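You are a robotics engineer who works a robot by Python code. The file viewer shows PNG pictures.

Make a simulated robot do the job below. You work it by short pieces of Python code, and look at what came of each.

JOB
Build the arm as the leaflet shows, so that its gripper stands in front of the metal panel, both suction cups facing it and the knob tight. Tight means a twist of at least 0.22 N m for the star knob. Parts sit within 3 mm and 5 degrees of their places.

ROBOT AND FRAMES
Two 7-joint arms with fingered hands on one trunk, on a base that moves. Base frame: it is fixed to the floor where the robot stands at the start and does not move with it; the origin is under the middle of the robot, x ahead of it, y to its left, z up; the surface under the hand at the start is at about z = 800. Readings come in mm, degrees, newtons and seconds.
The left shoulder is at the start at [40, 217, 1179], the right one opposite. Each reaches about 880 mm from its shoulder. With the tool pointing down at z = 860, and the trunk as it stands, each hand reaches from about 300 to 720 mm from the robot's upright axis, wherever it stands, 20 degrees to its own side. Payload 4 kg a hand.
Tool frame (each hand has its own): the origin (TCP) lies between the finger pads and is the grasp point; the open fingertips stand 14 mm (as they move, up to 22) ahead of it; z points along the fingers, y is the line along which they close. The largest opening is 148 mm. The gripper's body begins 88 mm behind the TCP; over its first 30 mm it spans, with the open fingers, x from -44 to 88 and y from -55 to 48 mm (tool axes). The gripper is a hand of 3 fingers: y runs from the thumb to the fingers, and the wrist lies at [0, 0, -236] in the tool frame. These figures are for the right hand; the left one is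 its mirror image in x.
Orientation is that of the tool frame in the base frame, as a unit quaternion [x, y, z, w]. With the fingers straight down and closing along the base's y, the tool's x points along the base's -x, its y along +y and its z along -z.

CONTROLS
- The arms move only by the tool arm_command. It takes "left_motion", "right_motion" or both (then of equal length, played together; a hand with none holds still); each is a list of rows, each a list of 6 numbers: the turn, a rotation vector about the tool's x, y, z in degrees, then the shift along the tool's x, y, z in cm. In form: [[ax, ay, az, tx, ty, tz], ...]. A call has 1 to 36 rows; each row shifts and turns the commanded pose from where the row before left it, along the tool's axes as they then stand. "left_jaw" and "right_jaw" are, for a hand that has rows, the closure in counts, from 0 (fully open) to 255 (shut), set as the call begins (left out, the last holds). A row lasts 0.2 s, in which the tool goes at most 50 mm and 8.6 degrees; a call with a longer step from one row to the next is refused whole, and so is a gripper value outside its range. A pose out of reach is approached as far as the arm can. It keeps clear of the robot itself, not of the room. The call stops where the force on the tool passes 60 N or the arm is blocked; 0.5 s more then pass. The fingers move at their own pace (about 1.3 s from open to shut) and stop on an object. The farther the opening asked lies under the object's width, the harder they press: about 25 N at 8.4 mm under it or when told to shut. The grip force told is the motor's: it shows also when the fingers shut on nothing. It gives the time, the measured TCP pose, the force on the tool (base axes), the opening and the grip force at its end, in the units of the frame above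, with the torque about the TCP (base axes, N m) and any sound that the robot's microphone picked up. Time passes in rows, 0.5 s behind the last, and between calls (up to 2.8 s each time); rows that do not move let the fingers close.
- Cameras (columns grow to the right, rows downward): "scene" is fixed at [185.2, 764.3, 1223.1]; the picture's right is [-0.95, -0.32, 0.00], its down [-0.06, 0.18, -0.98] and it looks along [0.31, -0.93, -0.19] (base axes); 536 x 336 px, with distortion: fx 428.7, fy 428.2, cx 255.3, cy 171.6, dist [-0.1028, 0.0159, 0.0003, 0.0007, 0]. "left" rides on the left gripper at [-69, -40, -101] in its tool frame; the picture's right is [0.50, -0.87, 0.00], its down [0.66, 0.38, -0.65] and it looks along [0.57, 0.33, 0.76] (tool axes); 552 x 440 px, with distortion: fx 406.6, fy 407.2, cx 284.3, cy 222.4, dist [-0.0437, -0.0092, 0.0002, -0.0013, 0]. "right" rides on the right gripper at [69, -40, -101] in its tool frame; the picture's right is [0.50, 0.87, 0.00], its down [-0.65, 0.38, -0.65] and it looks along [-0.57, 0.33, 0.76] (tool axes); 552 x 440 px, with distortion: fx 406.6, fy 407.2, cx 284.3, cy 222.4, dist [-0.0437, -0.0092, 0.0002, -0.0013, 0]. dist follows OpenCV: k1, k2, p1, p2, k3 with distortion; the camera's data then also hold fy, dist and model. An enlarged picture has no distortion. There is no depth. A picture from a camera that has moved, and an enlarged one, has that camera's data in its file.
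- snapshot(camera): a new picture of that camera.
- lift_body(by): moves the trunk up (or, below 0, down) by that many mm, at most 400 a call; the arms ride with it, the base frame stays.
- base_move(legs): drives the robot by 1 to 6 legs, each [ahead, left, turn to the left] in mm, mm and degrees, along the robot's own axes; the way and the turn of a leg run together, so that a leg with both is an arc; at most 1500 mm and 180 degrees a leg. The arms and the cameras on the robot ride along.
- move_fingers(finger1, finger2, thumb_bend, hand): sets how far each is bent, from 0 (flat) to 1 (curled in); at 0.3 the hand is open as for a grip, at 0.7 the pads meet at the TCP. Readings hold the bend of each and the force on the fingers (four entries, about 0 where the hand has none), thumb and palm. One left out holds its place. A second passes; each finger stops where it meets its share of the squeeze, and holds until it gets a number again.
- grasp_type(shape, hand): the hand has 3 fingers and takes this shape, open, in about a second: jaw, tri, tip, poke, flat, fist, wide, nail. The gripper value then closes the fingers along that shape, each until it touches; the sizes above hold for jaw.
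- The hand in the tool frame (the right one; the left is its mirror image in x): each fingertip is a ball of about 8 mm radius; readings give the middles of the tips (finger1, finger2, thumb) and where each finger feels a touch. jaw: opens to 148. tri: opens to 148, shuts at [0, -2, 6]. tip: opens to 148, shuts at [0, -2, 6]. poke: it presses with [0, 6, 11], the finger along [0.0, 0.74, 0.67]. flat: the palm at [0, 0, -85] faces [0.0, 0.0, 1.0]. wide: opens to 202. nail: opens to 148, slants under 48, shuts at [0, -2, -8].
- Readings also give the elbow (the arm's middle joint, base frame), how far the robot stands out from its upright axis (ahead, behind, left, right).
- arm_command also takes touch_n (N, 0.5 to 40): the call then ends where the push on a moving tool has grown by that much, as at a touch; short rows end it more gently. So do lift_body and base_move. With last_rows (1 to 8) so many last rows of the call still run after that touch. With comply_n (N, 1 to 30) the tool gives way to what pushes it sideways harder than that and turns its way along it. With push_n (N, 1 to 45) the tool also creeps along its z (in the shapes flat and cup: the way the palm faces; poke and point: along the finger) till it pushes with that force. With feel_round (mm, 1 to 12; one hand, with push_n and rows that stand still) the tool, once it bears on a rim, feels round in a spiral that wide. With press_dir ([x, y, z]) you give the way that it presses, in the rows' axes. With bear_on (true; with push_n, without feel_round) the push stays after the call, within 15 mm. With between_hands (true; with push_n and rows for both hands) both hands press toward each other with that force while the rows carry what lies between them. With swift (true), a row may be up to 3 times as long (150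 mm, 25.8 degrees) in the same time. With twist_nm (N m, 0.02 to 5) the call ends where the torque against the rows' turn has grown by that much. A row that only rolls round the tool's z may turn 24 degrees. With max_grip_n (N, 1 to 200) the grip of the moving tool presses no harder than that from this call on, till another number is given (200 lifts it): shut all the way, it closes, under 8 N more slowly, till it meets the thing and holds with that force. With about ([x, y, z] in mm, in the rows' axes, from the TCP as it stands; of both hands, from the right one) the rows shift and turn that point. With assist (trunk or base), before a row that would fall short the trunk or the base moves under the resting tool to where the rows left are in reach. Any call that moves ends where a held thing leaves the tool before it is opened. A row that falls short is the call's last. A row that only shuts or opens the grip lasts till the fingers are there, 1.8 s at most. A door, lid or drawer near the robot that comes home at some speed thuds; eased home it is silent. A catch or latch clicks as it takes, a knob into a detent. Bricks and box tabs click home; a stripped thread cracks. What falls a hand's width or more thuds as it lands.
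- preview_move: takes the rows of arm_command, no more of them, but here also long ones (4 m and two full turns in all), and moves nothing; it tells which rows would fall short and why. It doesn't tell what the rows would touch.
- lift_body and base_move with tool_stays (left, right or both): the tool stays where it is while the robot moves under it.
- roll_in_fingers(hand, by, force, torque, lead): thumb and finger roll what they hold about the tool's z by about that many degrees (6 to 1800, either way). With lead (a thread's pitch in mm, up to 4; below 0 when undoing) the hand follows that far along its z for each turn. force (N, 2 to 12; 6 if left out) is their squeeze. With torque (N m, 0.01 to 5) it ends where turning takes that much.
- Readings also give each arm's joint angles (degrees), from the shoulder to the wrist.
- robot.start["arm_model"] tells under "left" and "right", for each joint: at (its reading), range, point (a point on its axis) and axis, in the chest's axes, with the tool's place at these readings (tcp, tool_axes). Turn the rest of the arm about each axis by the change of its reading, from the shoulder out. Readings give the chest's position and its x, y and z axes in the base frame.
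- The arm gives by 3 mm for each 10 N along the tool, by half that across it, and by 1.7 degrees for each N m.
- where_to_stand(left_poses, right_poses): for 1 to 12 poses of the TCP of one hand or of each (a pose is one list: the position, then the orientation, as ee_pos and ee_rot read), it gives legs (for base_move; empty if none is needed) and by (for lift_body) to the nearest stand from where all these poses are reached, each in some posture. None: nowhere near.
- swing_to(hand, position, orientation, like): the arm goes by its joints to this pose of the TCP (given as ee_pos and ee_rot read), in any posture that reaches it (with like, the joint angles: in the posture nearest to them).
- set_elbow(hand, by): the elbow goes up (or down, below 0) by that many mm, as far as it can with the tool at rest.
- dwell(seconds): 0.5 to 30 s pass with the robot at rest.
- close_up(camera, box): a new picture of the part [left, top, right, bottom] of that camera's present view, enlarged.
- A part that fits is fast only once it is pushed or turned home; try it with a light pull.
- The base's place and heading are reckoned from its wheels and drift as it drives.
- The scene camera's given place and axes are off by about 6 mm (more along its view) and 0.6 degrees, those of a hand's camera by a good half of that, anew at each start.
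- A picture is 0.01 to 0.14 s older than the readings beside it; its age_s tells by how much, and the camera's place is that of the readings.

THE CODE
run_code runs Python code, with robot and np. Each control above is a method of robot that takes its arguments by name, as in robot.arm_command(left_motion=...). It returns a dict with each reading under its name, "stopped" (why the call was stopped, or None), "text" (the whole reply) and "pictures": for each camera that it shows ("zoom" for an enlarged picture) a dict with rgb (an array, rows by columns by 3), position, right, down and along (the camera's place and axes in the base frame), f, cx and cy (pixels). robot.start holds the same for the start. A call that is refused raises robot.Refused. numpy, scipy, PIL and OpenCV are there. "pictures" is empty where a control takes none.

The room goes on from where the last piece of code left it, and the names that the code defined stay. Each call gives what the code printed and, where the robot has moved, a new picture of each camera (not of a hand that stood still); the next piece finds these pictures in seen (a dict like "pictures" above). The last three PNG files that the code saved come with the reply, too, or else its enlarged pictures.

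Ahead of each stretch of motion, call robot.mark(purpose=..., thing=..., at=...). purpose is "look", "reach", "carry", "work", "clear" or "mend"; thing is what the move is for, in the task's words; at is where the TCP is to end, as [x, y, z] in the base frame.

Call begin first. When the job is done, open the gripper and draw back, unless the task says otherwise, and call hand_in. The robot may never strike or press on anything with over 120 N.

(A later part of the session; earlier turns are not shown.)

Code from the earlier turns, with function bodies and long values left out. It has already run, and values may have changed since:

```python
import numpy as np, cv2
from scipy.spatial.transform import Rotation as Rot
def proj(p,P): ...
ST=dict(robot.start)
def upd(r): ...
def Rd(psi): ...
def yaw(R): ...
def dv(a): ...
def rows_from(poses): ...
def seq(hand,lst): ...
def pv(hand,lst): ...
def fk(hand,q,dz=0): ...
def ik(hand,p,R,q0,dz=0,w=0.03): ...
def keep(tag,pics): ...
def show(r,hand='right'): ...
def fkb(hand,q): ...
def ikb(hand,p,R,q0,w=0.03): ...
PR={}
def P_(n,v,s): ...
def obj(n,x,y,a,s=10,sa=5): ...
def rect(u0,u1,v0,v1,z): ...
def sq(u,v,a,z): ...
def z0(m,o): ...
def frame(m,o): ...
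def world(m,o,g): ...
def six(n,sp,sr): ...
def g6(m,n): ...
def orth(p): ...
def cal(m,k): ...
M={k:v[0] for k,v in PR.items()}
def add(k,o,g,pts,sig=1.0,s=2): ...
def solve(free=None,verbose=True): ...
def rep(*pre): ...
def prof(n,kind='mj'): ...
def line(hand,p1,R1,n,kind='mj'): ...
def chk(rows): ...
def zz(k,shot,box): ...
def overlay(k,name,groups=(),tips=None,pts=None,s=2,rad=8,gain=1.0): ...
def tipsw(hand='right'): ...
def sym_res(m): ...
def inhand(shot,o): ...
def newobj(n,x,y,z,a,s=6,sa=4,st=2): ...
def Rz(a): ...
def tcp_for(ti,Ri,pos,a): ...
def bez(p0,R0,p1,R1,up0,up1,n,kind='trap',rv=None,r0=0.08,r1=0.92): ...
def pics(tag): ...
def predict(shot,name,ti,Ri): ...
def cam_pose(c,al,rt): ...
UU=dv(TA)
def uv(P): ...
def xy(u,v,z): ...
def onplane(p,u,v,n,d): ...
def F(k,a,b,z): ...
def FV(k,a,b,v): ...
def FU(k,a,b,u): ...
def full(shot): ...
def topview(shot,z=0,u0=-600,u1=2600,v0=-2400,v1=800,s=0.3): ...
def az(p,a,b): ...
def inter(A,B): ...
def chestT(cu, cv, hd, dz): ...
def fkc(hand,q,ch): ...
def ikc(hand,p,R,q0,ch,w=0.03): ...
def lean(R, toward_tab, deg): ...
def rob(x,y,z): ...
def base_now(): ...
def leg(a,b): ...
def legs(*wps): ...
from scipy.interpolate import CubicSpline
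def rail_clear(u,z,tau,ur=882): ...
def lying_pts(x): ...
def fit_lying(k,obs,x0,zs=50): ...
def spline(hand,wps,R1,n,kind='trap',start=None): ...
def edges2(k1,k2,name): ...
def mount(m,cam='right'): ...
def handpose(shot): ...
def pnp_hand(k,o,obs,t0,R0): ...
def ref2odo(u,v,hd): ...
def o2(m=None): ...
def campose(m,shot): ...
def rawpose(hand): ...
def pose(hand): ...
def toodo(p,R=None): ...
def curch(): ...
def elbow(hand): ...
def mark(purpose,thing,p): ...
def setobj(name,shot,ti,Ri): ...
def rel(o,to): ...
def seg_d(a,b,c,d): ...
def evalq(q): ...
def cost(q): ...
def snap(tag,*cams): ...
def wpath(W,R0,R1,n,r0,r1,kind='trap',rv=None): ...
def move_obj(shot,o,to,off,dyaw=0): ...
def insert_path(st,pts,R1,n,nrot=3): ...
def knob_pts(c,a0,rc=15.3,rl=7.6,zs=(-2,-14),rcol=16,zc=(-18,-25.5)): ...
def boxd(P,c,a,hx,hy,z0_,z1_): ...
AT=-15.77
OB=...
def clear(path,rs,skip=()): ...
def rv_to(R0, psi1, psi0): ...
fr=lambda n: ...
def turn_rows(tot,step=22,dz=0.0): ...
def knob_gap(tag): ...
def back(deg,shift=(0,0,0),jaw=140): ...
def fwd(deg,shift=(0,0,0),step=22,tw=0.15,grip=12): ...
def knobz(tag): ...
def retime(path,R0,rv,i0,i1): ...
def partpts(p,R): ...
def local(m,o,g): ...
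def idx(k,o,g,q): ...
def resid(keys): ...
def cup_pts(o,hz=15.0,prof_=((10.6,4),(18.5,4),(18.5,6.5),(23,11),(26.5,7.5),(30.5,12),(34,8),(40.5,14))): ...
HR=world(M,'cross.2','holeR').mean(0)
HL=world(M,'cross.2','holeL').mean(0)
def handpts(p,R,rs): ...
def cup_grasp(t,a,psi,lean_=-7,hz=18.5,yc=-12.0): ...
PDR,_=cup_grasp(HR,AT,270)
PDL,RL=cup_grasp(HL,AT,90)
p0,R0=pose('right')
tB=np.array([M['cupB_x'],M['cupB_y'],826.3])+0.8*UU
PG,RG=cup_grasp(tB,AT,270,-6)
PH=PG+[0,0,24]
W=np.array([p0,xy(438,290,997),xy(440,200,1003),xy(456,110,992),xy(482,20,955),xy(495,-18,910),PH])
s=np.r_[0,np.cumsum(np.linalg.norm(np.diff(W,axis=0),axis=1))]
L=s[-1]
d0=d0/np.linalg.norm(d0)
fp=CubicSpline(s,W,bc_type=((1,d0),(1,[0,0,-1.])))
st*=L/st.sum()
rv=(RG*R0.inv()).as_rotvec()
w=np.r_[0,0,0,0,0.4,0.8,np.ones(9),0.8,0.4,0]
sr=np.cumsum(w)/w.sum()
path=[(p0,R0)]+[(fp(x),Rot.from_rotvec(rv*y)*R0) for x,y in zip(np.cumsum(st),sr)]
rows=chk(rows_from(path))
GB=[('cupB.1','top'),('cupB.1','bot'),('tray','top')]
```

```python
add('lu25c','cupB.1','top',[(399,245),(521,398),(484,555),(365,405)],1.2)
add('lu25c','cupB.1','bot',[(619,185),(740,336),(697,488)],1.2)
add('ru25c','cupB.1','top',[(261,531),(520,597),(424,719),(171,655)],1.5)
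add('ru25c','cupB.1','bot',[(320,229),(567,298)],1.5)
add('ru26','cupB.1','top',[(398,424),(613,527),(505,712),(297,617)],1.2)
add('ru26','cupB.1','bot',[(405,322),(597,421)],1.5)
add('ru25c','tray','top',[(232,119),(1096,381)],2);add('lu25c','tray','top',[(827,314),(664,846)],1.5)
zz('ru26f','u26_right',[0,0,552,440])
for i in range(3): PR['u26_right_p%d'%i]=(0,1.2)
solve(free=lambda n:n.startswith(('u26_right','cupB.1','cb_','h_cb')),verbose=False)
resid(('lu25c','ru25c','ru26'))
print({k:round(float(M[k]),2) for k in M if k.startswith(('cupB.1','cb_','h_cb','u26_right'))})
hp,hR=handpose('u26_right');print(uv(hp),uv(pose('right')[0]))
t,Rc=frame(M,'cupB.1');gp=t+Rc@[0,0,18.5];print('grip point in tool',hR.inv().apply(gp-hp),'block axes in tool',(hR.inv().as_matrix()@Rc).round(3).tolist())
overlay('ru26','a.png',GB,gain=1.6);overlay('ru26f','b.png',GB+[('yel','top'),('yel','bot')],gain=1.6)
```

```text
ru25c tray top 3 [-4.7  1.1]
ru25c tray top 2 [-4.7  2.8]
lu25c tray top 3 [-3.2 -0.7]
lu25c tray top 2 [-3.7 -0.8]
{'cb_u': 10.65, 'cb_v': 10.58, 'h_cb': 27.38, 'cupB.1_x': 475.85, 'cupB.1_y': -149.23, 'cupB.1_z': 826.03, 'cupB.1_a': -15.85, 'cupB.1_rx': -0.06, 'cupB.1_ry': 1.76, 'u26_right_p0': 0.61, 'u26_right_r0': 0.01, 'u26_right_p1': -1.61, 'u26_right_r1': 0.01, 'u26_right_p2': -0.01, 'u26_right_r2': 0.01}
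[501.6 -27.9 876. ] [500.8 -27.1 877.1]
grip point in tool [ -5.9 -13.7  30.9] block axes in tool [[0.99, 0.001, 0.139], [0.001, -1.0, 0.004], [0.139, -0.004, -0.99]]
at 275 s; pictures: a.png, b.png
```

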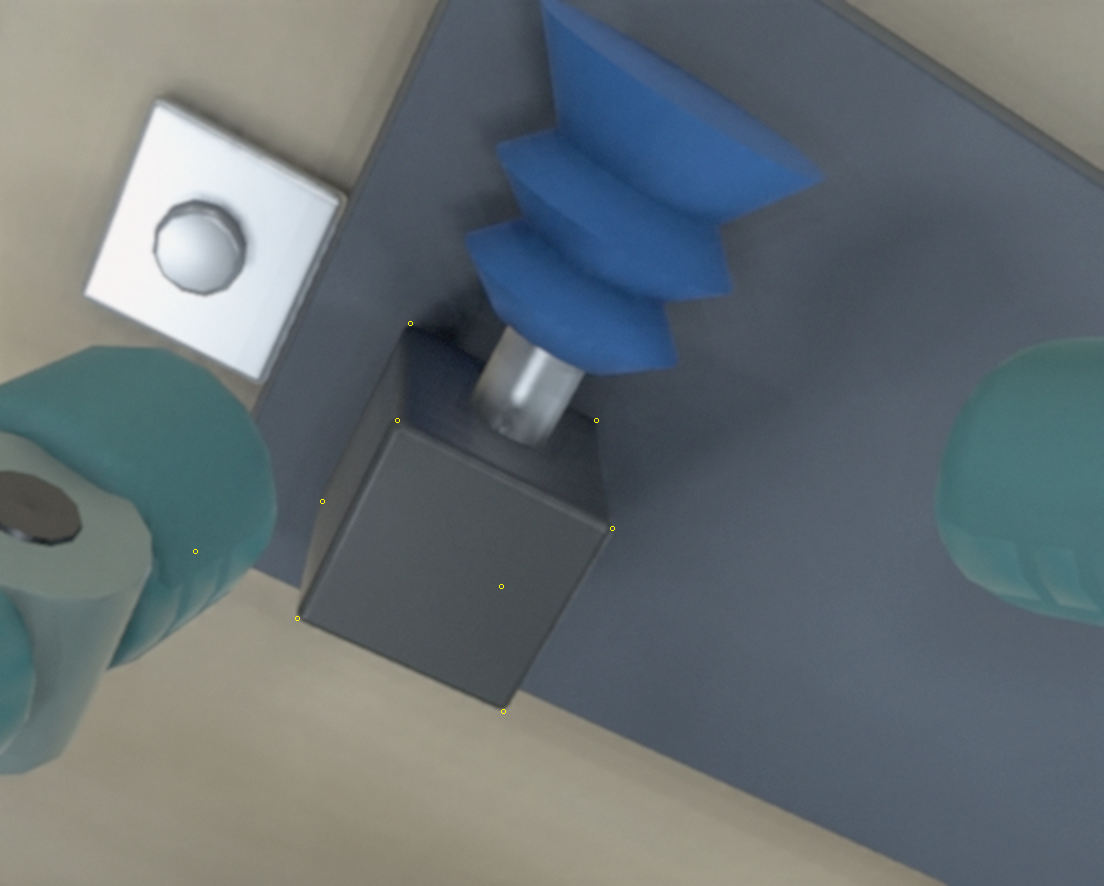

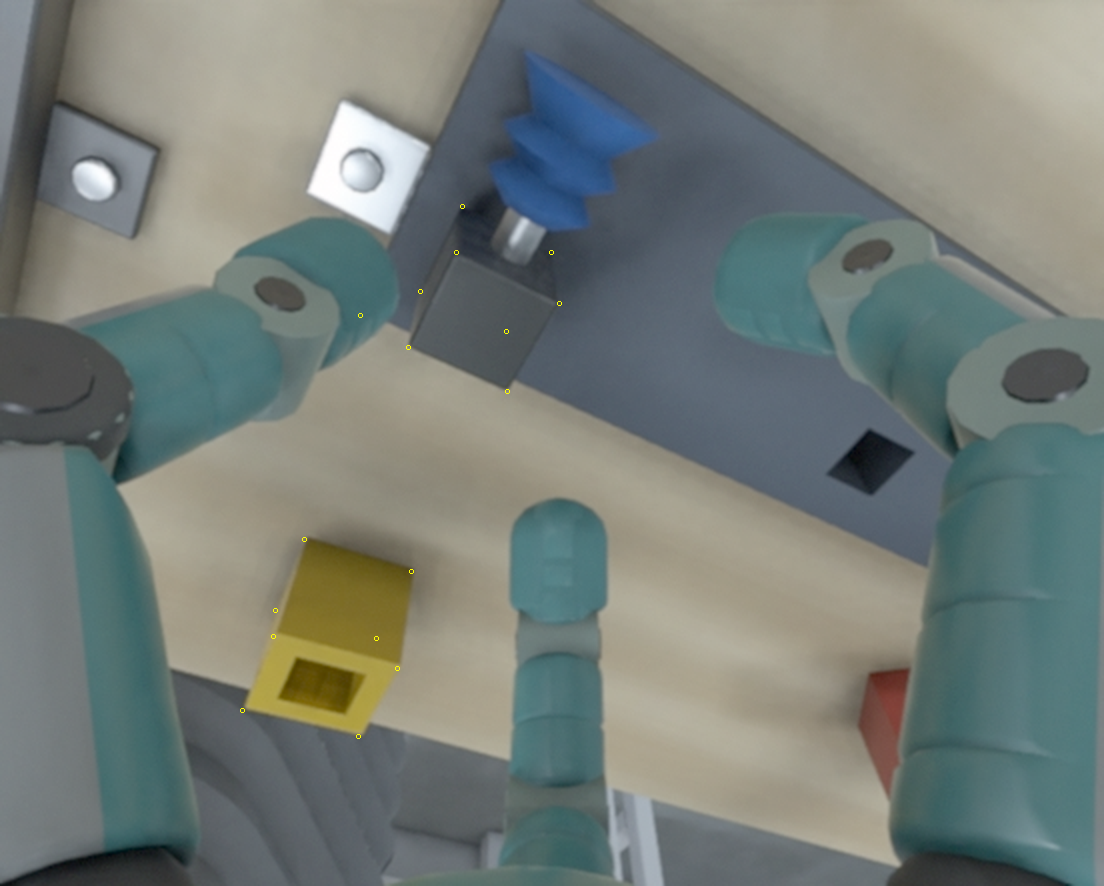

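```python
sh=np.array([-5.6,-1.5,24.9]);f=np.diff(np.r_[0,prof(5,'mj')])
fl=np.array([0.25,0.4,0.25,0.1,0]);lat=sh-np.array([-0.1045*24.9/0.9945,0,24.9]);ver=sh-lat
rows=[[0.,0.,0.]+[float(x) for x in (ver*a+lat*b)/10] for a,b in zip(f,fl)]
r=show(robot.arm_command(right_motion=chk(rows)))
snap('u27','right');zz('ru27','u27_right',[130,60,400,275]);overlay('ru27','a.png',GB,tips=tipsw(),gain=1.6)
```

```text
rows 5 max turn 0.0 max step 7.9
stopped None | t 276.6 | pos [ 472.2 -158.   850.6] yaw 254.12 zaxis [ 102.9  -34.6 -994.1] F [-0.5, 0.2, -0.5] T [0.01, 0.02, 0.03]
  gap 60.2 grip 0.1 ff [0.1, 0.0, 0.0, 0.0, 0.0, 0.0] tips [[33.2, 19.1, 5.9], [-32.4, 18.6, 6.0], [-0.6, -38.1, 6.2]] q [84.6, 63.2, -102.3, 123.6, -136.1, 93.4, -20.3]
   right joints allow a turn about the tool's z of : [220.0, -170.0]
at 277 s; pictures: scene, right, a.png
```

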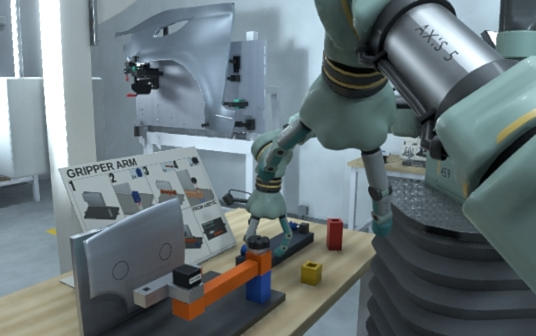

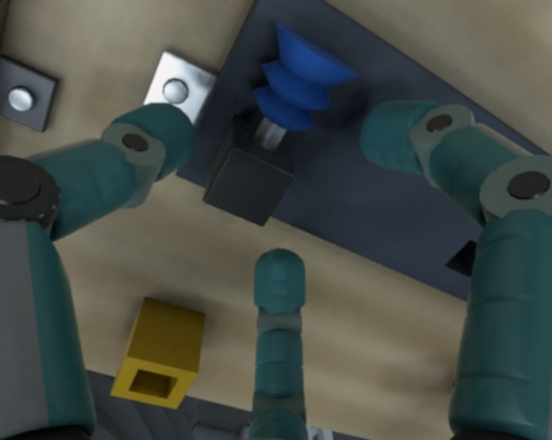

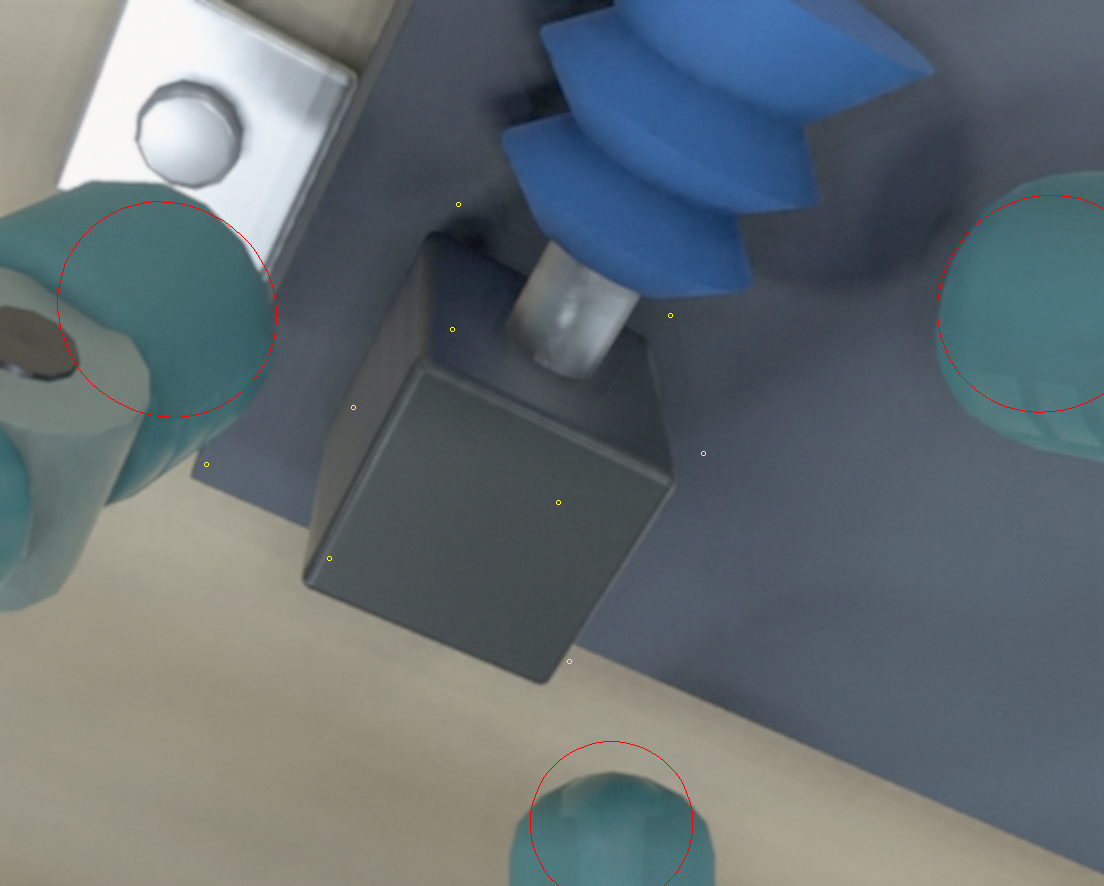

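```python
def addn(k,o,g,pts,sig,dq=(0,0)):
    P=(proj(cal(M,k),world(M,o,g))+.5)*2-.5+np.array(dq)
    add(k,o,g,[(q[0],q[1],int(np.argmin(np.linalg.norm(P-q,axis=1)))) for q in pts],sig)
addn('ru27','cupB.1','top',[(424,359),(676,481),(543,688),(301,581)],1.3,(-27,27))
addn('ru27','cupB.1','bot',[(431,229),(647,340)],1.6,(-27,27))
add('ru27','tray','top',[(191,476)],2.5)
for i in range(3): PR['u27_right_p%d'%i]=(0,1.5)
solve(free=lambda n:n.startswith(('u27_right',)),verbose=False);resid(('ru27',))
hp,hR=handpose('u27_right');print(uv(hp),uv(pose('right')[0]))
print('grip point in tool',hR.inv().apply(gp-hp))
```

```text
ru27 tray top 3 [-3.2  4.9]
[497.8 -26.  850.3] [497.4 -23.8 850.6]
grip point in tool [  0.6 -11.7   5.8]
at 277 s; pictures: none, as the robot has not moved
```

```python
r=show(robot.move_fingers(finger1=0.685,finger2=0.685,thumb_bend=0.68,hand='right'))
print(ST['right_bend'],ST.get('right_touch'))
snap('u28','right','left');zz('ru28','u28_right',[130,60,400,275]);edges2('ru27','ru28','a.png')
zz('lu28','u28_left',[150,20,230,84]);overlay('lu28','b.png',gain=1.3)
```

```text
stopped None | t 277.9 | pos [ 472.9 -154.5  851.8] yaw 254.37 zaxis [ 105.3  -30.6 -994. ] F [2.4, 8.8, -0.2] T [0.03, -0.03, 0.0]
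  gap 20.4 grip 7.5 ff [1.4, 1.8, 0.0, 0.0, 10.8, 0.0] tips [[16.6, 10.1, 8.4], [-17.5, 9.7, 8.6], [-0.3, -21.1, 9.5]] q [84.6, 63.1, -102.2, 123.7, -136.1, 93.1, -20.2]
   left_mean force : [-0.14, 0.05, -0.05]
   right_mean force : [1.0, 2.65, 0.14]
   right_touch : [[11.7, 7.0, 6.8], [-12.3, 7.6, 8.1], [-0.2, -16.3, 8.5]]
[0.63, 0.63, 0.66] [[11.7, 7.0, 6.8], [-12.3, 7.6, 8.1], [-0.2, -16.3, 8.5]]
at 278 s; pictures: scene, right, a.png, b.png
```

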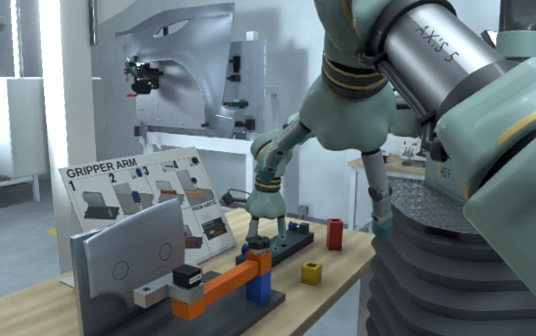

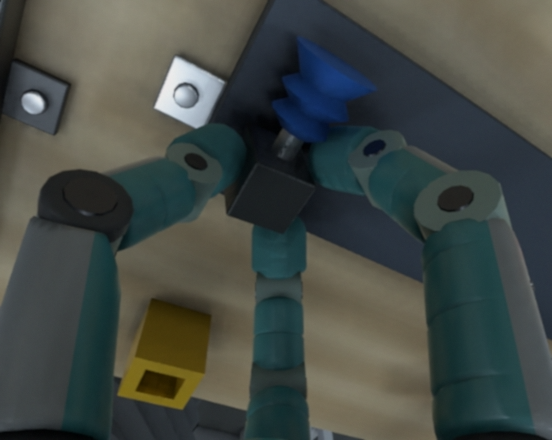

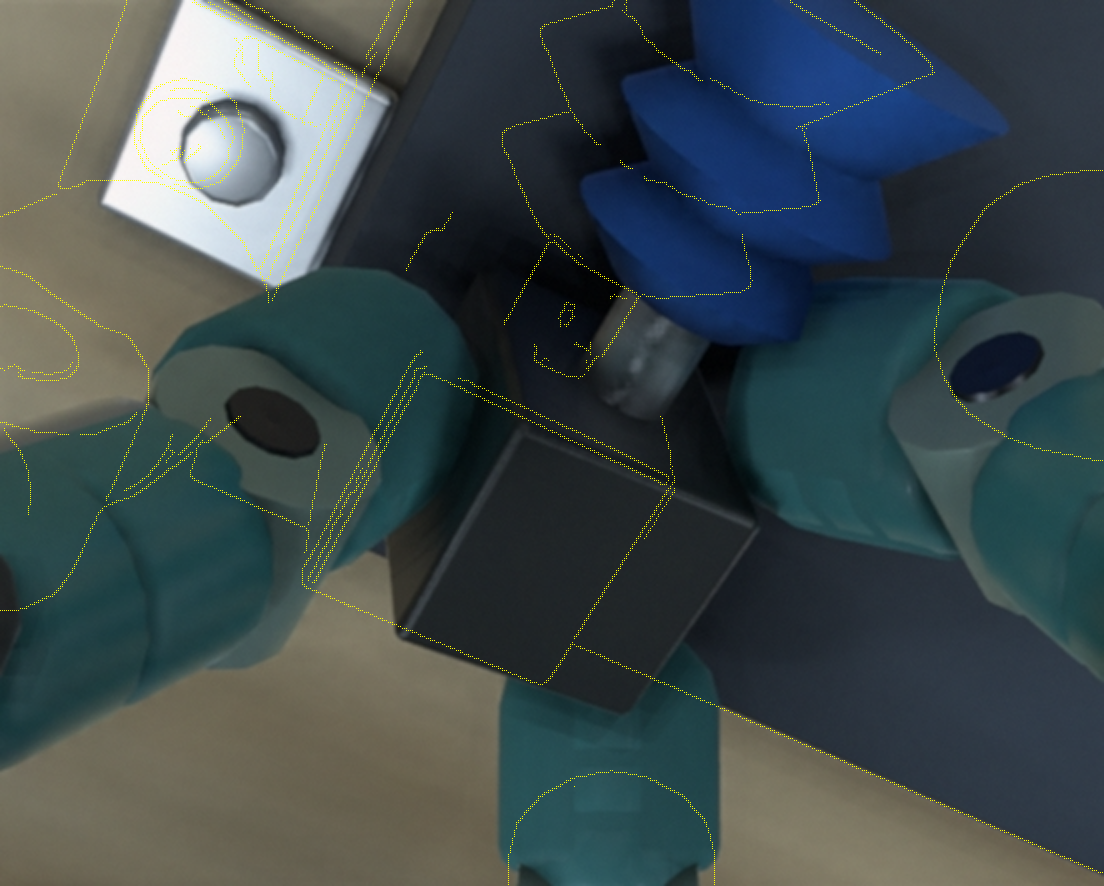

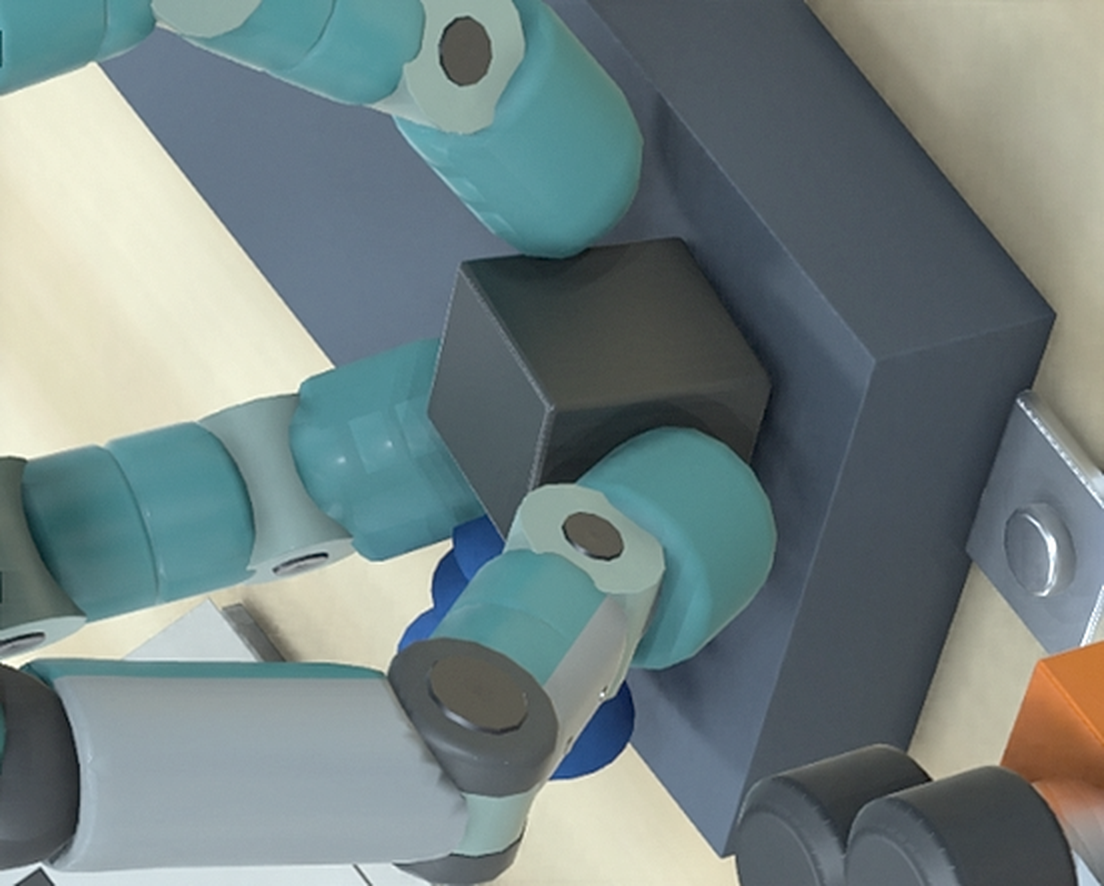

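```python
mark('mend','suction cup',pose('right')[0])
r=show(robot.move_fingers(finger1=0.685,finger2=0.685,thumb_bend=0.565,hand='right'))
print(ST['right_bend'],ST.get('right_touch'))
snap('u29','right','left');zz('ru29','u29_right',[130,60,400,275]);edges2('ru27','ru29','a.png')
zz('lu29','u29_left',[150,20,230,84]);overlay('lu29','b.png',gain=1.3)
```

```text
stopped None | t 279.2 | pos [ 473.3 -158.1  851.4] yaw 254.23 zaxis [ 102.9  -34.5 -994.1] F [0.6, -0.8, 0.9] T [0.0, 0.0, -0.01]
  gap 29.5 grip 0.5 ff [0.8, 0.6, 0.0, 0.0, 0.1, 0.0] tips [[7.6, 3.0, 4.8], [-7.2, 3.8, 4.7], [-0.1, -39.7, 8.3]] q [84.6, 63.2, -102.3, 123.6, -136.1, 93.4, -20.3]
   left_mean force : [0.11, -0.02, -0.14]
   right_mean force : [0.77, 1.37, 0.0]
   right_touch : [[5.0, -1.8, 5.3], [-4.1, 0.3, 4.4], None]
[0.7, 0.7, 0.55] [[5.0, -1.8, 5.3], [-4.1, 0.3, 4.4], None]
at 279 s; pictures: scene, right, a.png, b.png
```

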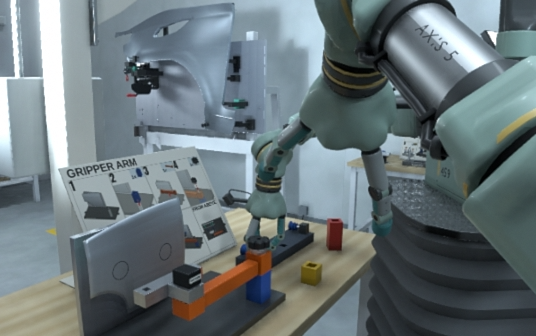

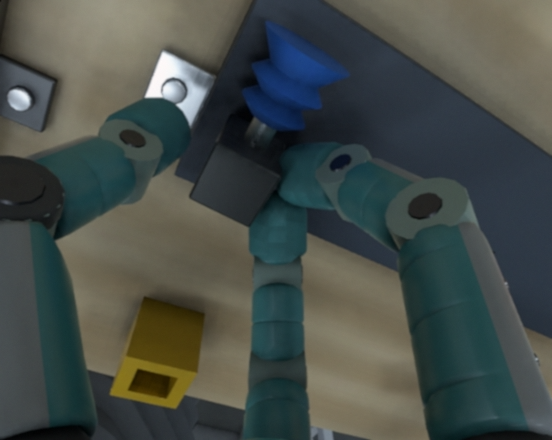

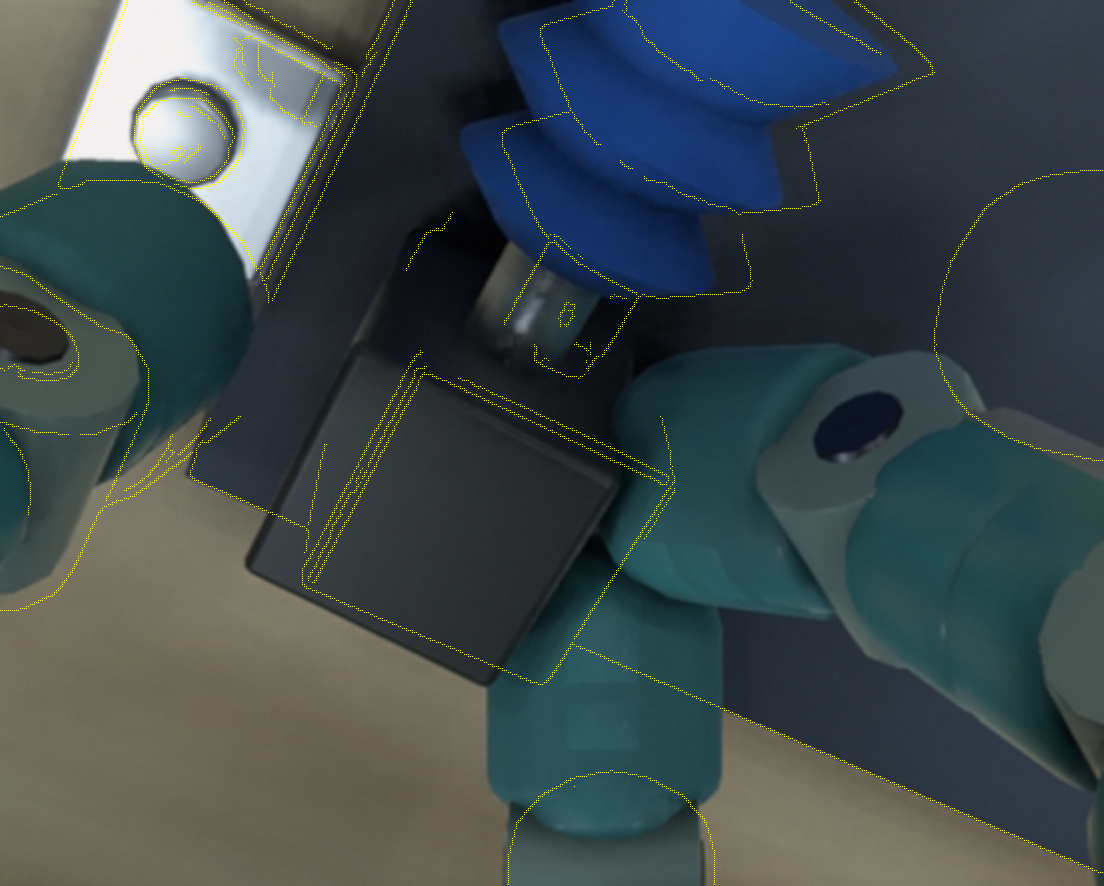

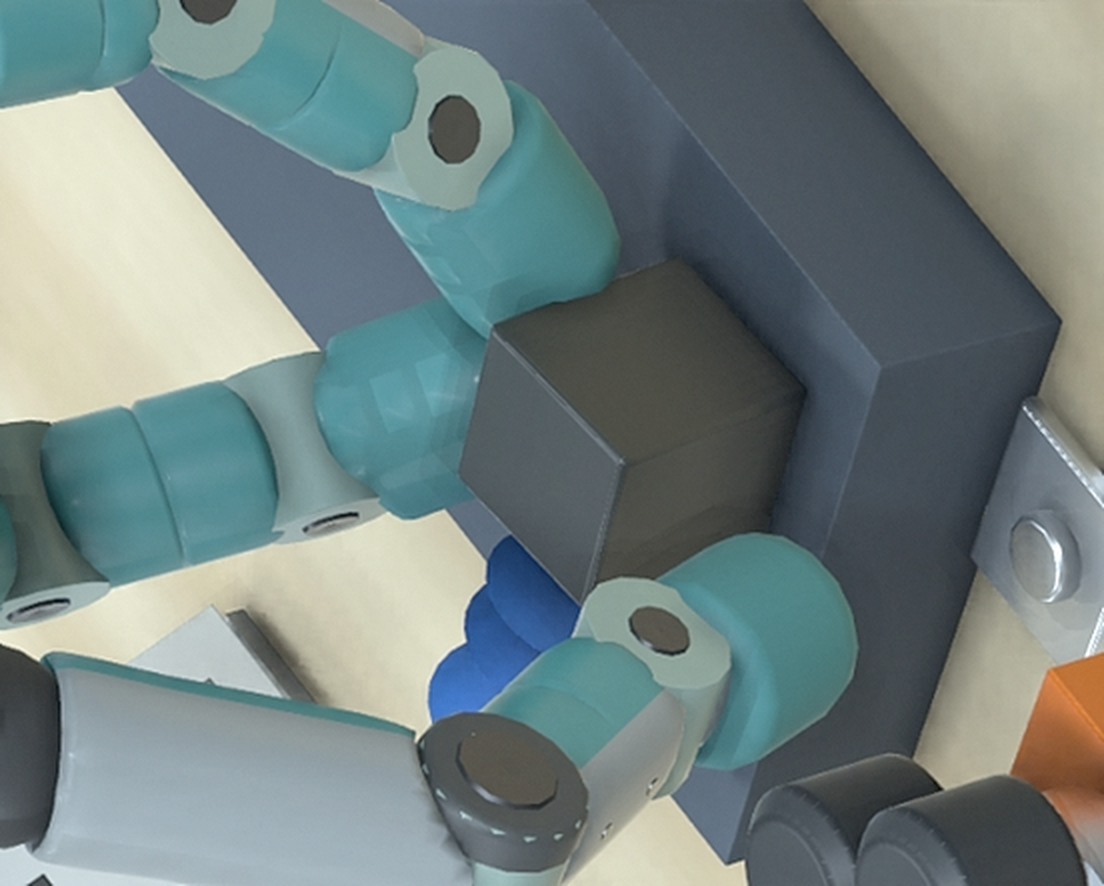

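```python
mark('reach','suction cup',pose('right')[0])
r=show(robot.move_fingers(thumb_bend=0.68,hand='right'))
print(ST['right_bend'],ST.get('right_touch'))
snap('u30','right','left');zz('ru30','u30_right',[130,60,400,275]);edges2('ru27','ru30','a.png')
zz('lu30','u30_left',[150,20,230,84]);overlay('lu30','b.png',gain=1.3)
```

```text
stopped None | t 280.2 | pos [ 471.7 -158.5  850.6] yaw 254.37 zaxis [ 103.1  -32.4 -994.1] F [1.1, 2.6, 0.3] T [0.03, -0.02, 0.01]
  gap 19.7 grip 6.2 ff [3.1, 2.6, 0.1, 0.0, 7.3, 0.0] tips [[7.9, 6.1, 4.8], [-7.7, 5.8, 5.1], [0.9, -27.4, 9.9]] q [84.6, 63.2, -102.3, 123.6, -136.1, 93.3, -20.3]
   left_mean force : [0.25, -0.2, -0.18]
   right_mean force : [-0.33, 0.13, 0.02]
   right_touch : [[6.6, 0.3, 5.6], [-7.0, -0.2, 5.8], [0.1, -22.4, 10.5]]
[0.69, 0.69, 0.63] [[6.6, 0.3, 5.6], [-7.0, -0.2, 5.8], [0.1, -22.4, 10.5]]
at 280 s; pictures: scene, right, a.png, b.png
```

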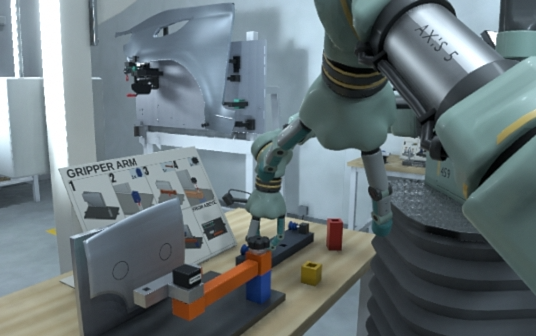

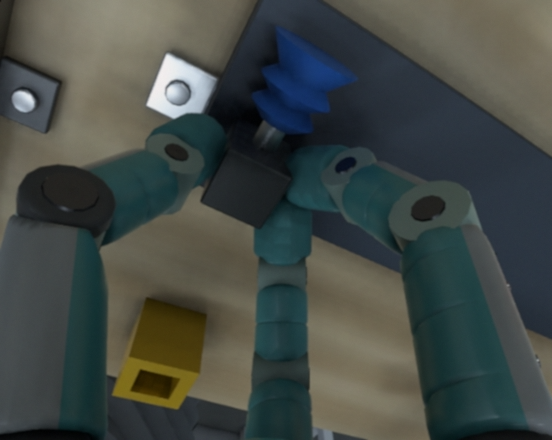

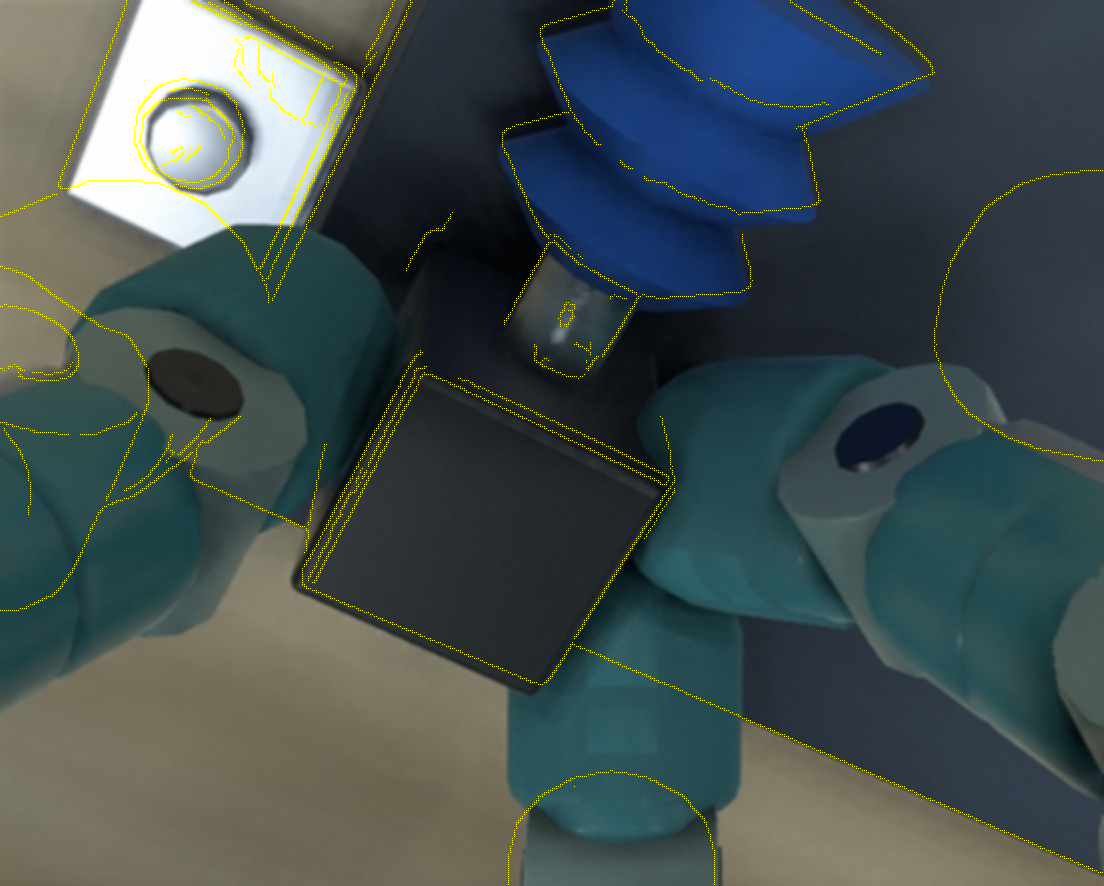

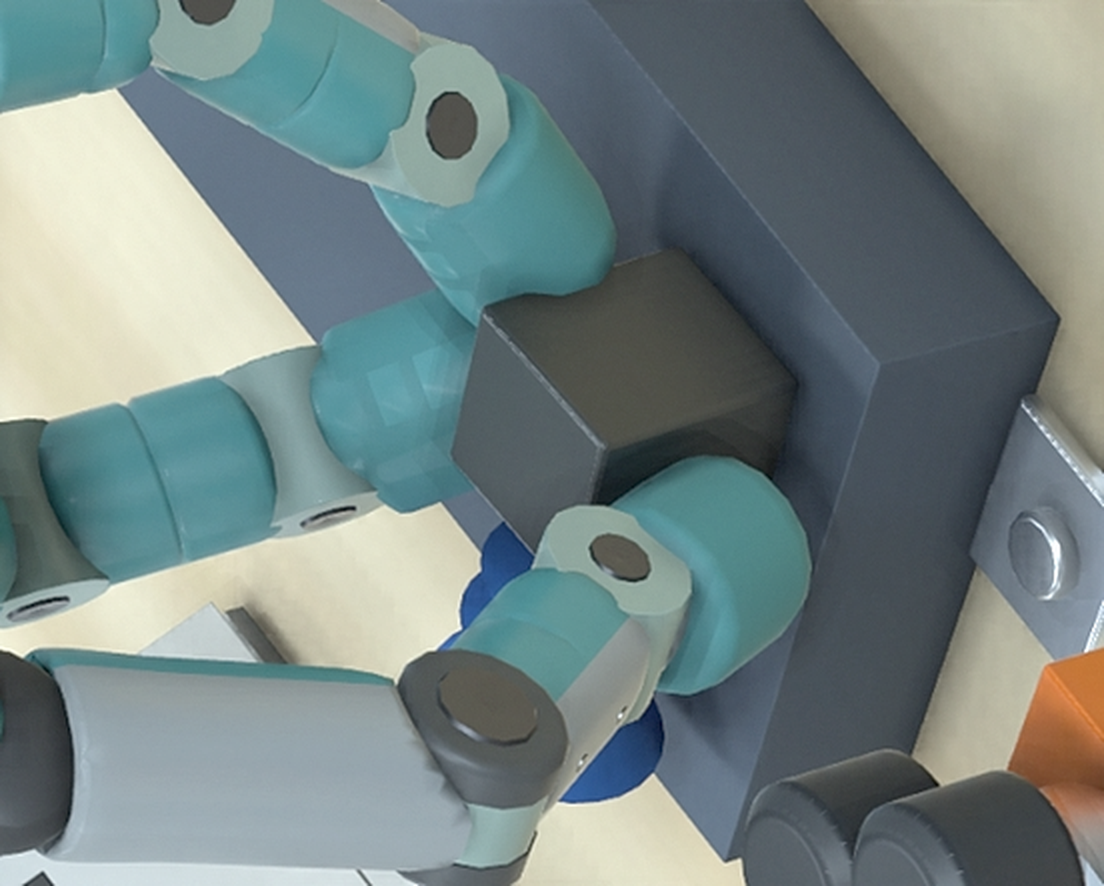

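```python
p0,R0=pose('right')
path=[(p0,R0)]+[(p0+[0,0,z]+0.025*z*UU,R0) for z in (2,7,15,24,31,34)]
mark('carry','suction cup',PDR)
r=show(robot.arm_command(right_motion=chk(rows_from(path))))
print(ST['right_bend'],ST.get('right_touch'))
snap('u31','scene','right','left');zz('ru31','u31_right',[130,60,400,275]);edges2('ru30','ru31','a.png')
zz('lu31','u31_left',[140,20,220,84]);overlay('lu31','b.png',gain=1.3)
zz('su31','u31_scene',[240,210,300,260]);overlay('su31','c.png',gain=1.3)
```

```text
rows 6 max turn 0.0 max step 9.0
stopped None | t 281.8 | pos [ 472.3 -159.8  885.7] yaw 254.23 zaxis [ 102.9  -34.5 -994.1] F [0.4, -1.1, -0.5] T [0.02, 0.02, 0.02]
  gap 19.6 grip 6.3 ff [3.8, 3.3, 0.0, 0.0, 6.6, 0.0] tips [[8.1, 7.0, 5.9], [-8.7, 7.8, 5.3], [0.2, -27.1, 9.9]] q [89.0, 64.1, -100.9, 125.0, -133.4, 97.8, -23.0]
   right_touch : [[6.3, 0.9, 6.5], [-7.7, 1.4, 6.0], [-0.1, -21.5, 8.4]]
   right joints allow a turn about the tool's z of : [220.0, -160.0]
[0.69, 0.69, 0.64] [[6.3, 0.9, 6.5], [-7.7, 1.4, 6.0], [-0.1, -21.5, 8.4]]
at 282 s; pictures: scene, right, a.png, b.png, c.png
```

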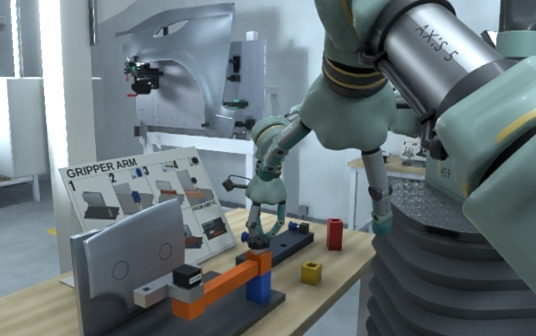

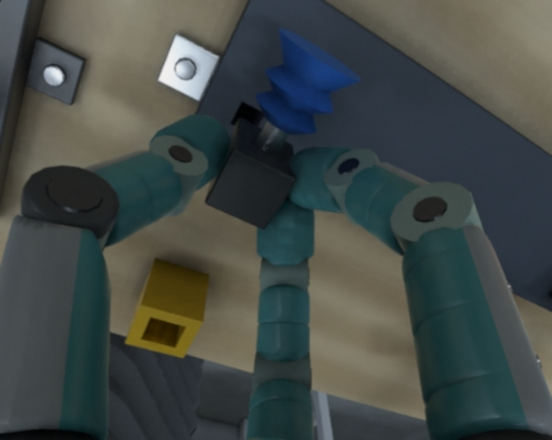

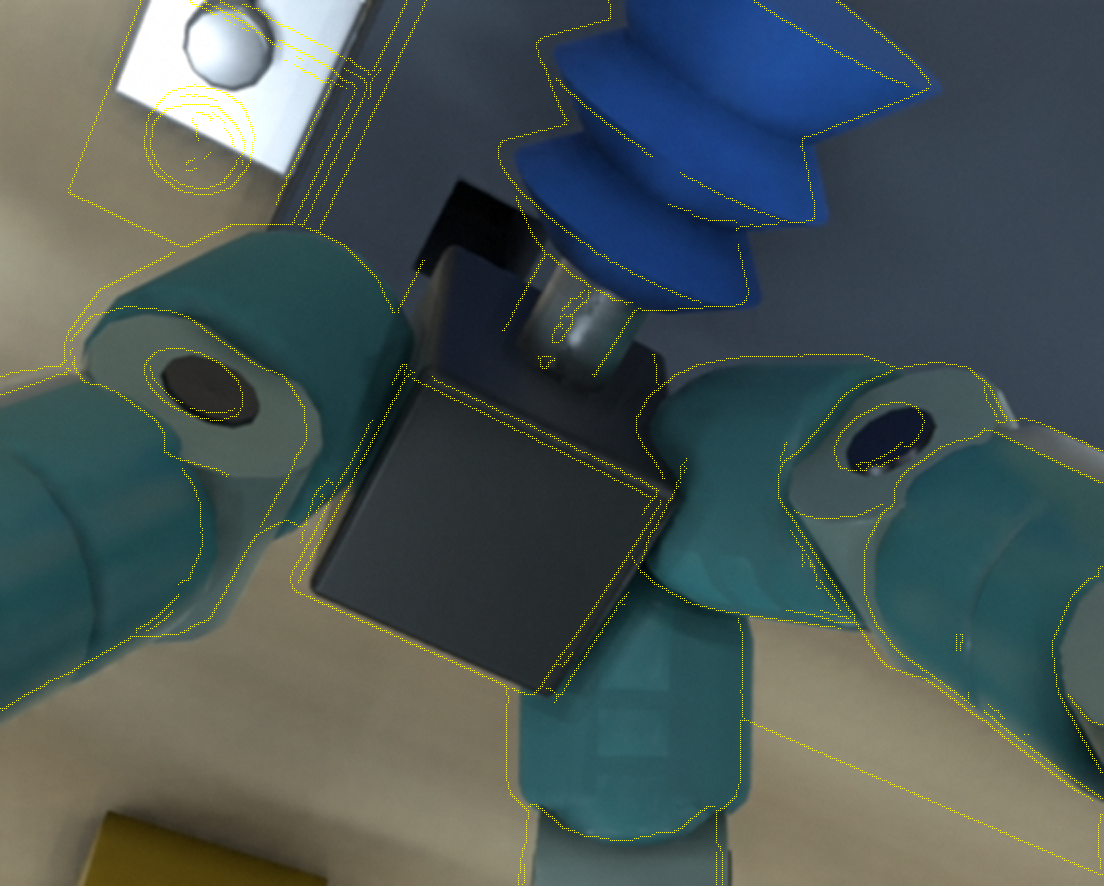

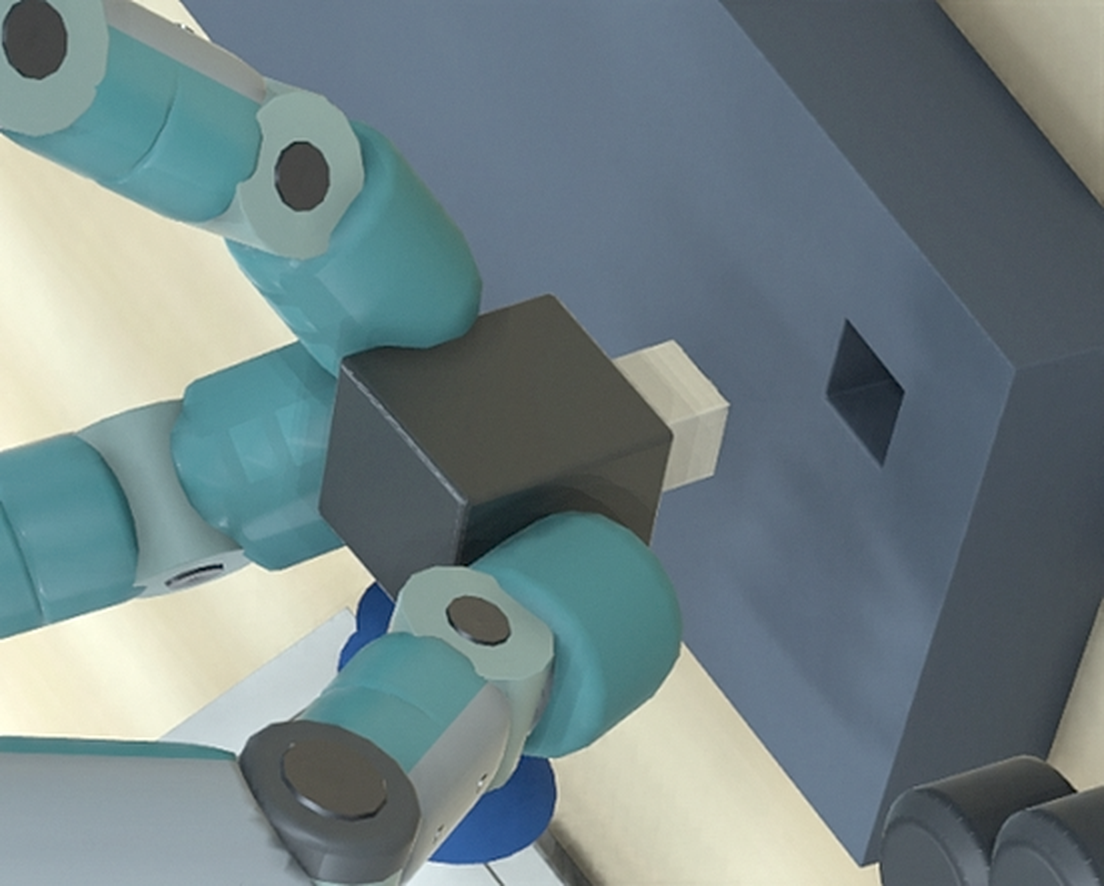

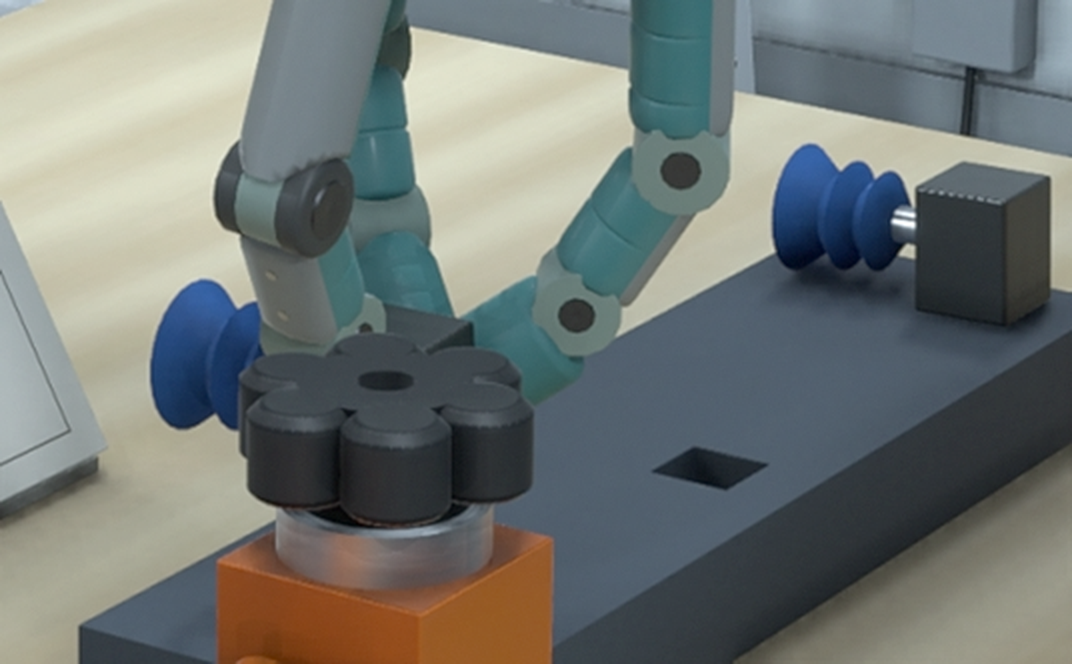

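```python
t,Rc=frame(M,'cupB.1');newobj('cupB.2',t[0]+0.5,t[1]-1,t[2]+34,-15.85,s=4,sa=4,st=4);M['cpeg_h']=14.;PR['cpeg_h']=(14,3)
G2=[('cupB.2','top'),('cupB.2','bot'),('cupB.2','peg')]
overlay('ru31','a.png',G2,gain=1.9);overlay('lu31','b.png',G2+[('tray','top')],gain=1.3)
```

```text
at 282 s; pictures: a.png, b.png
```

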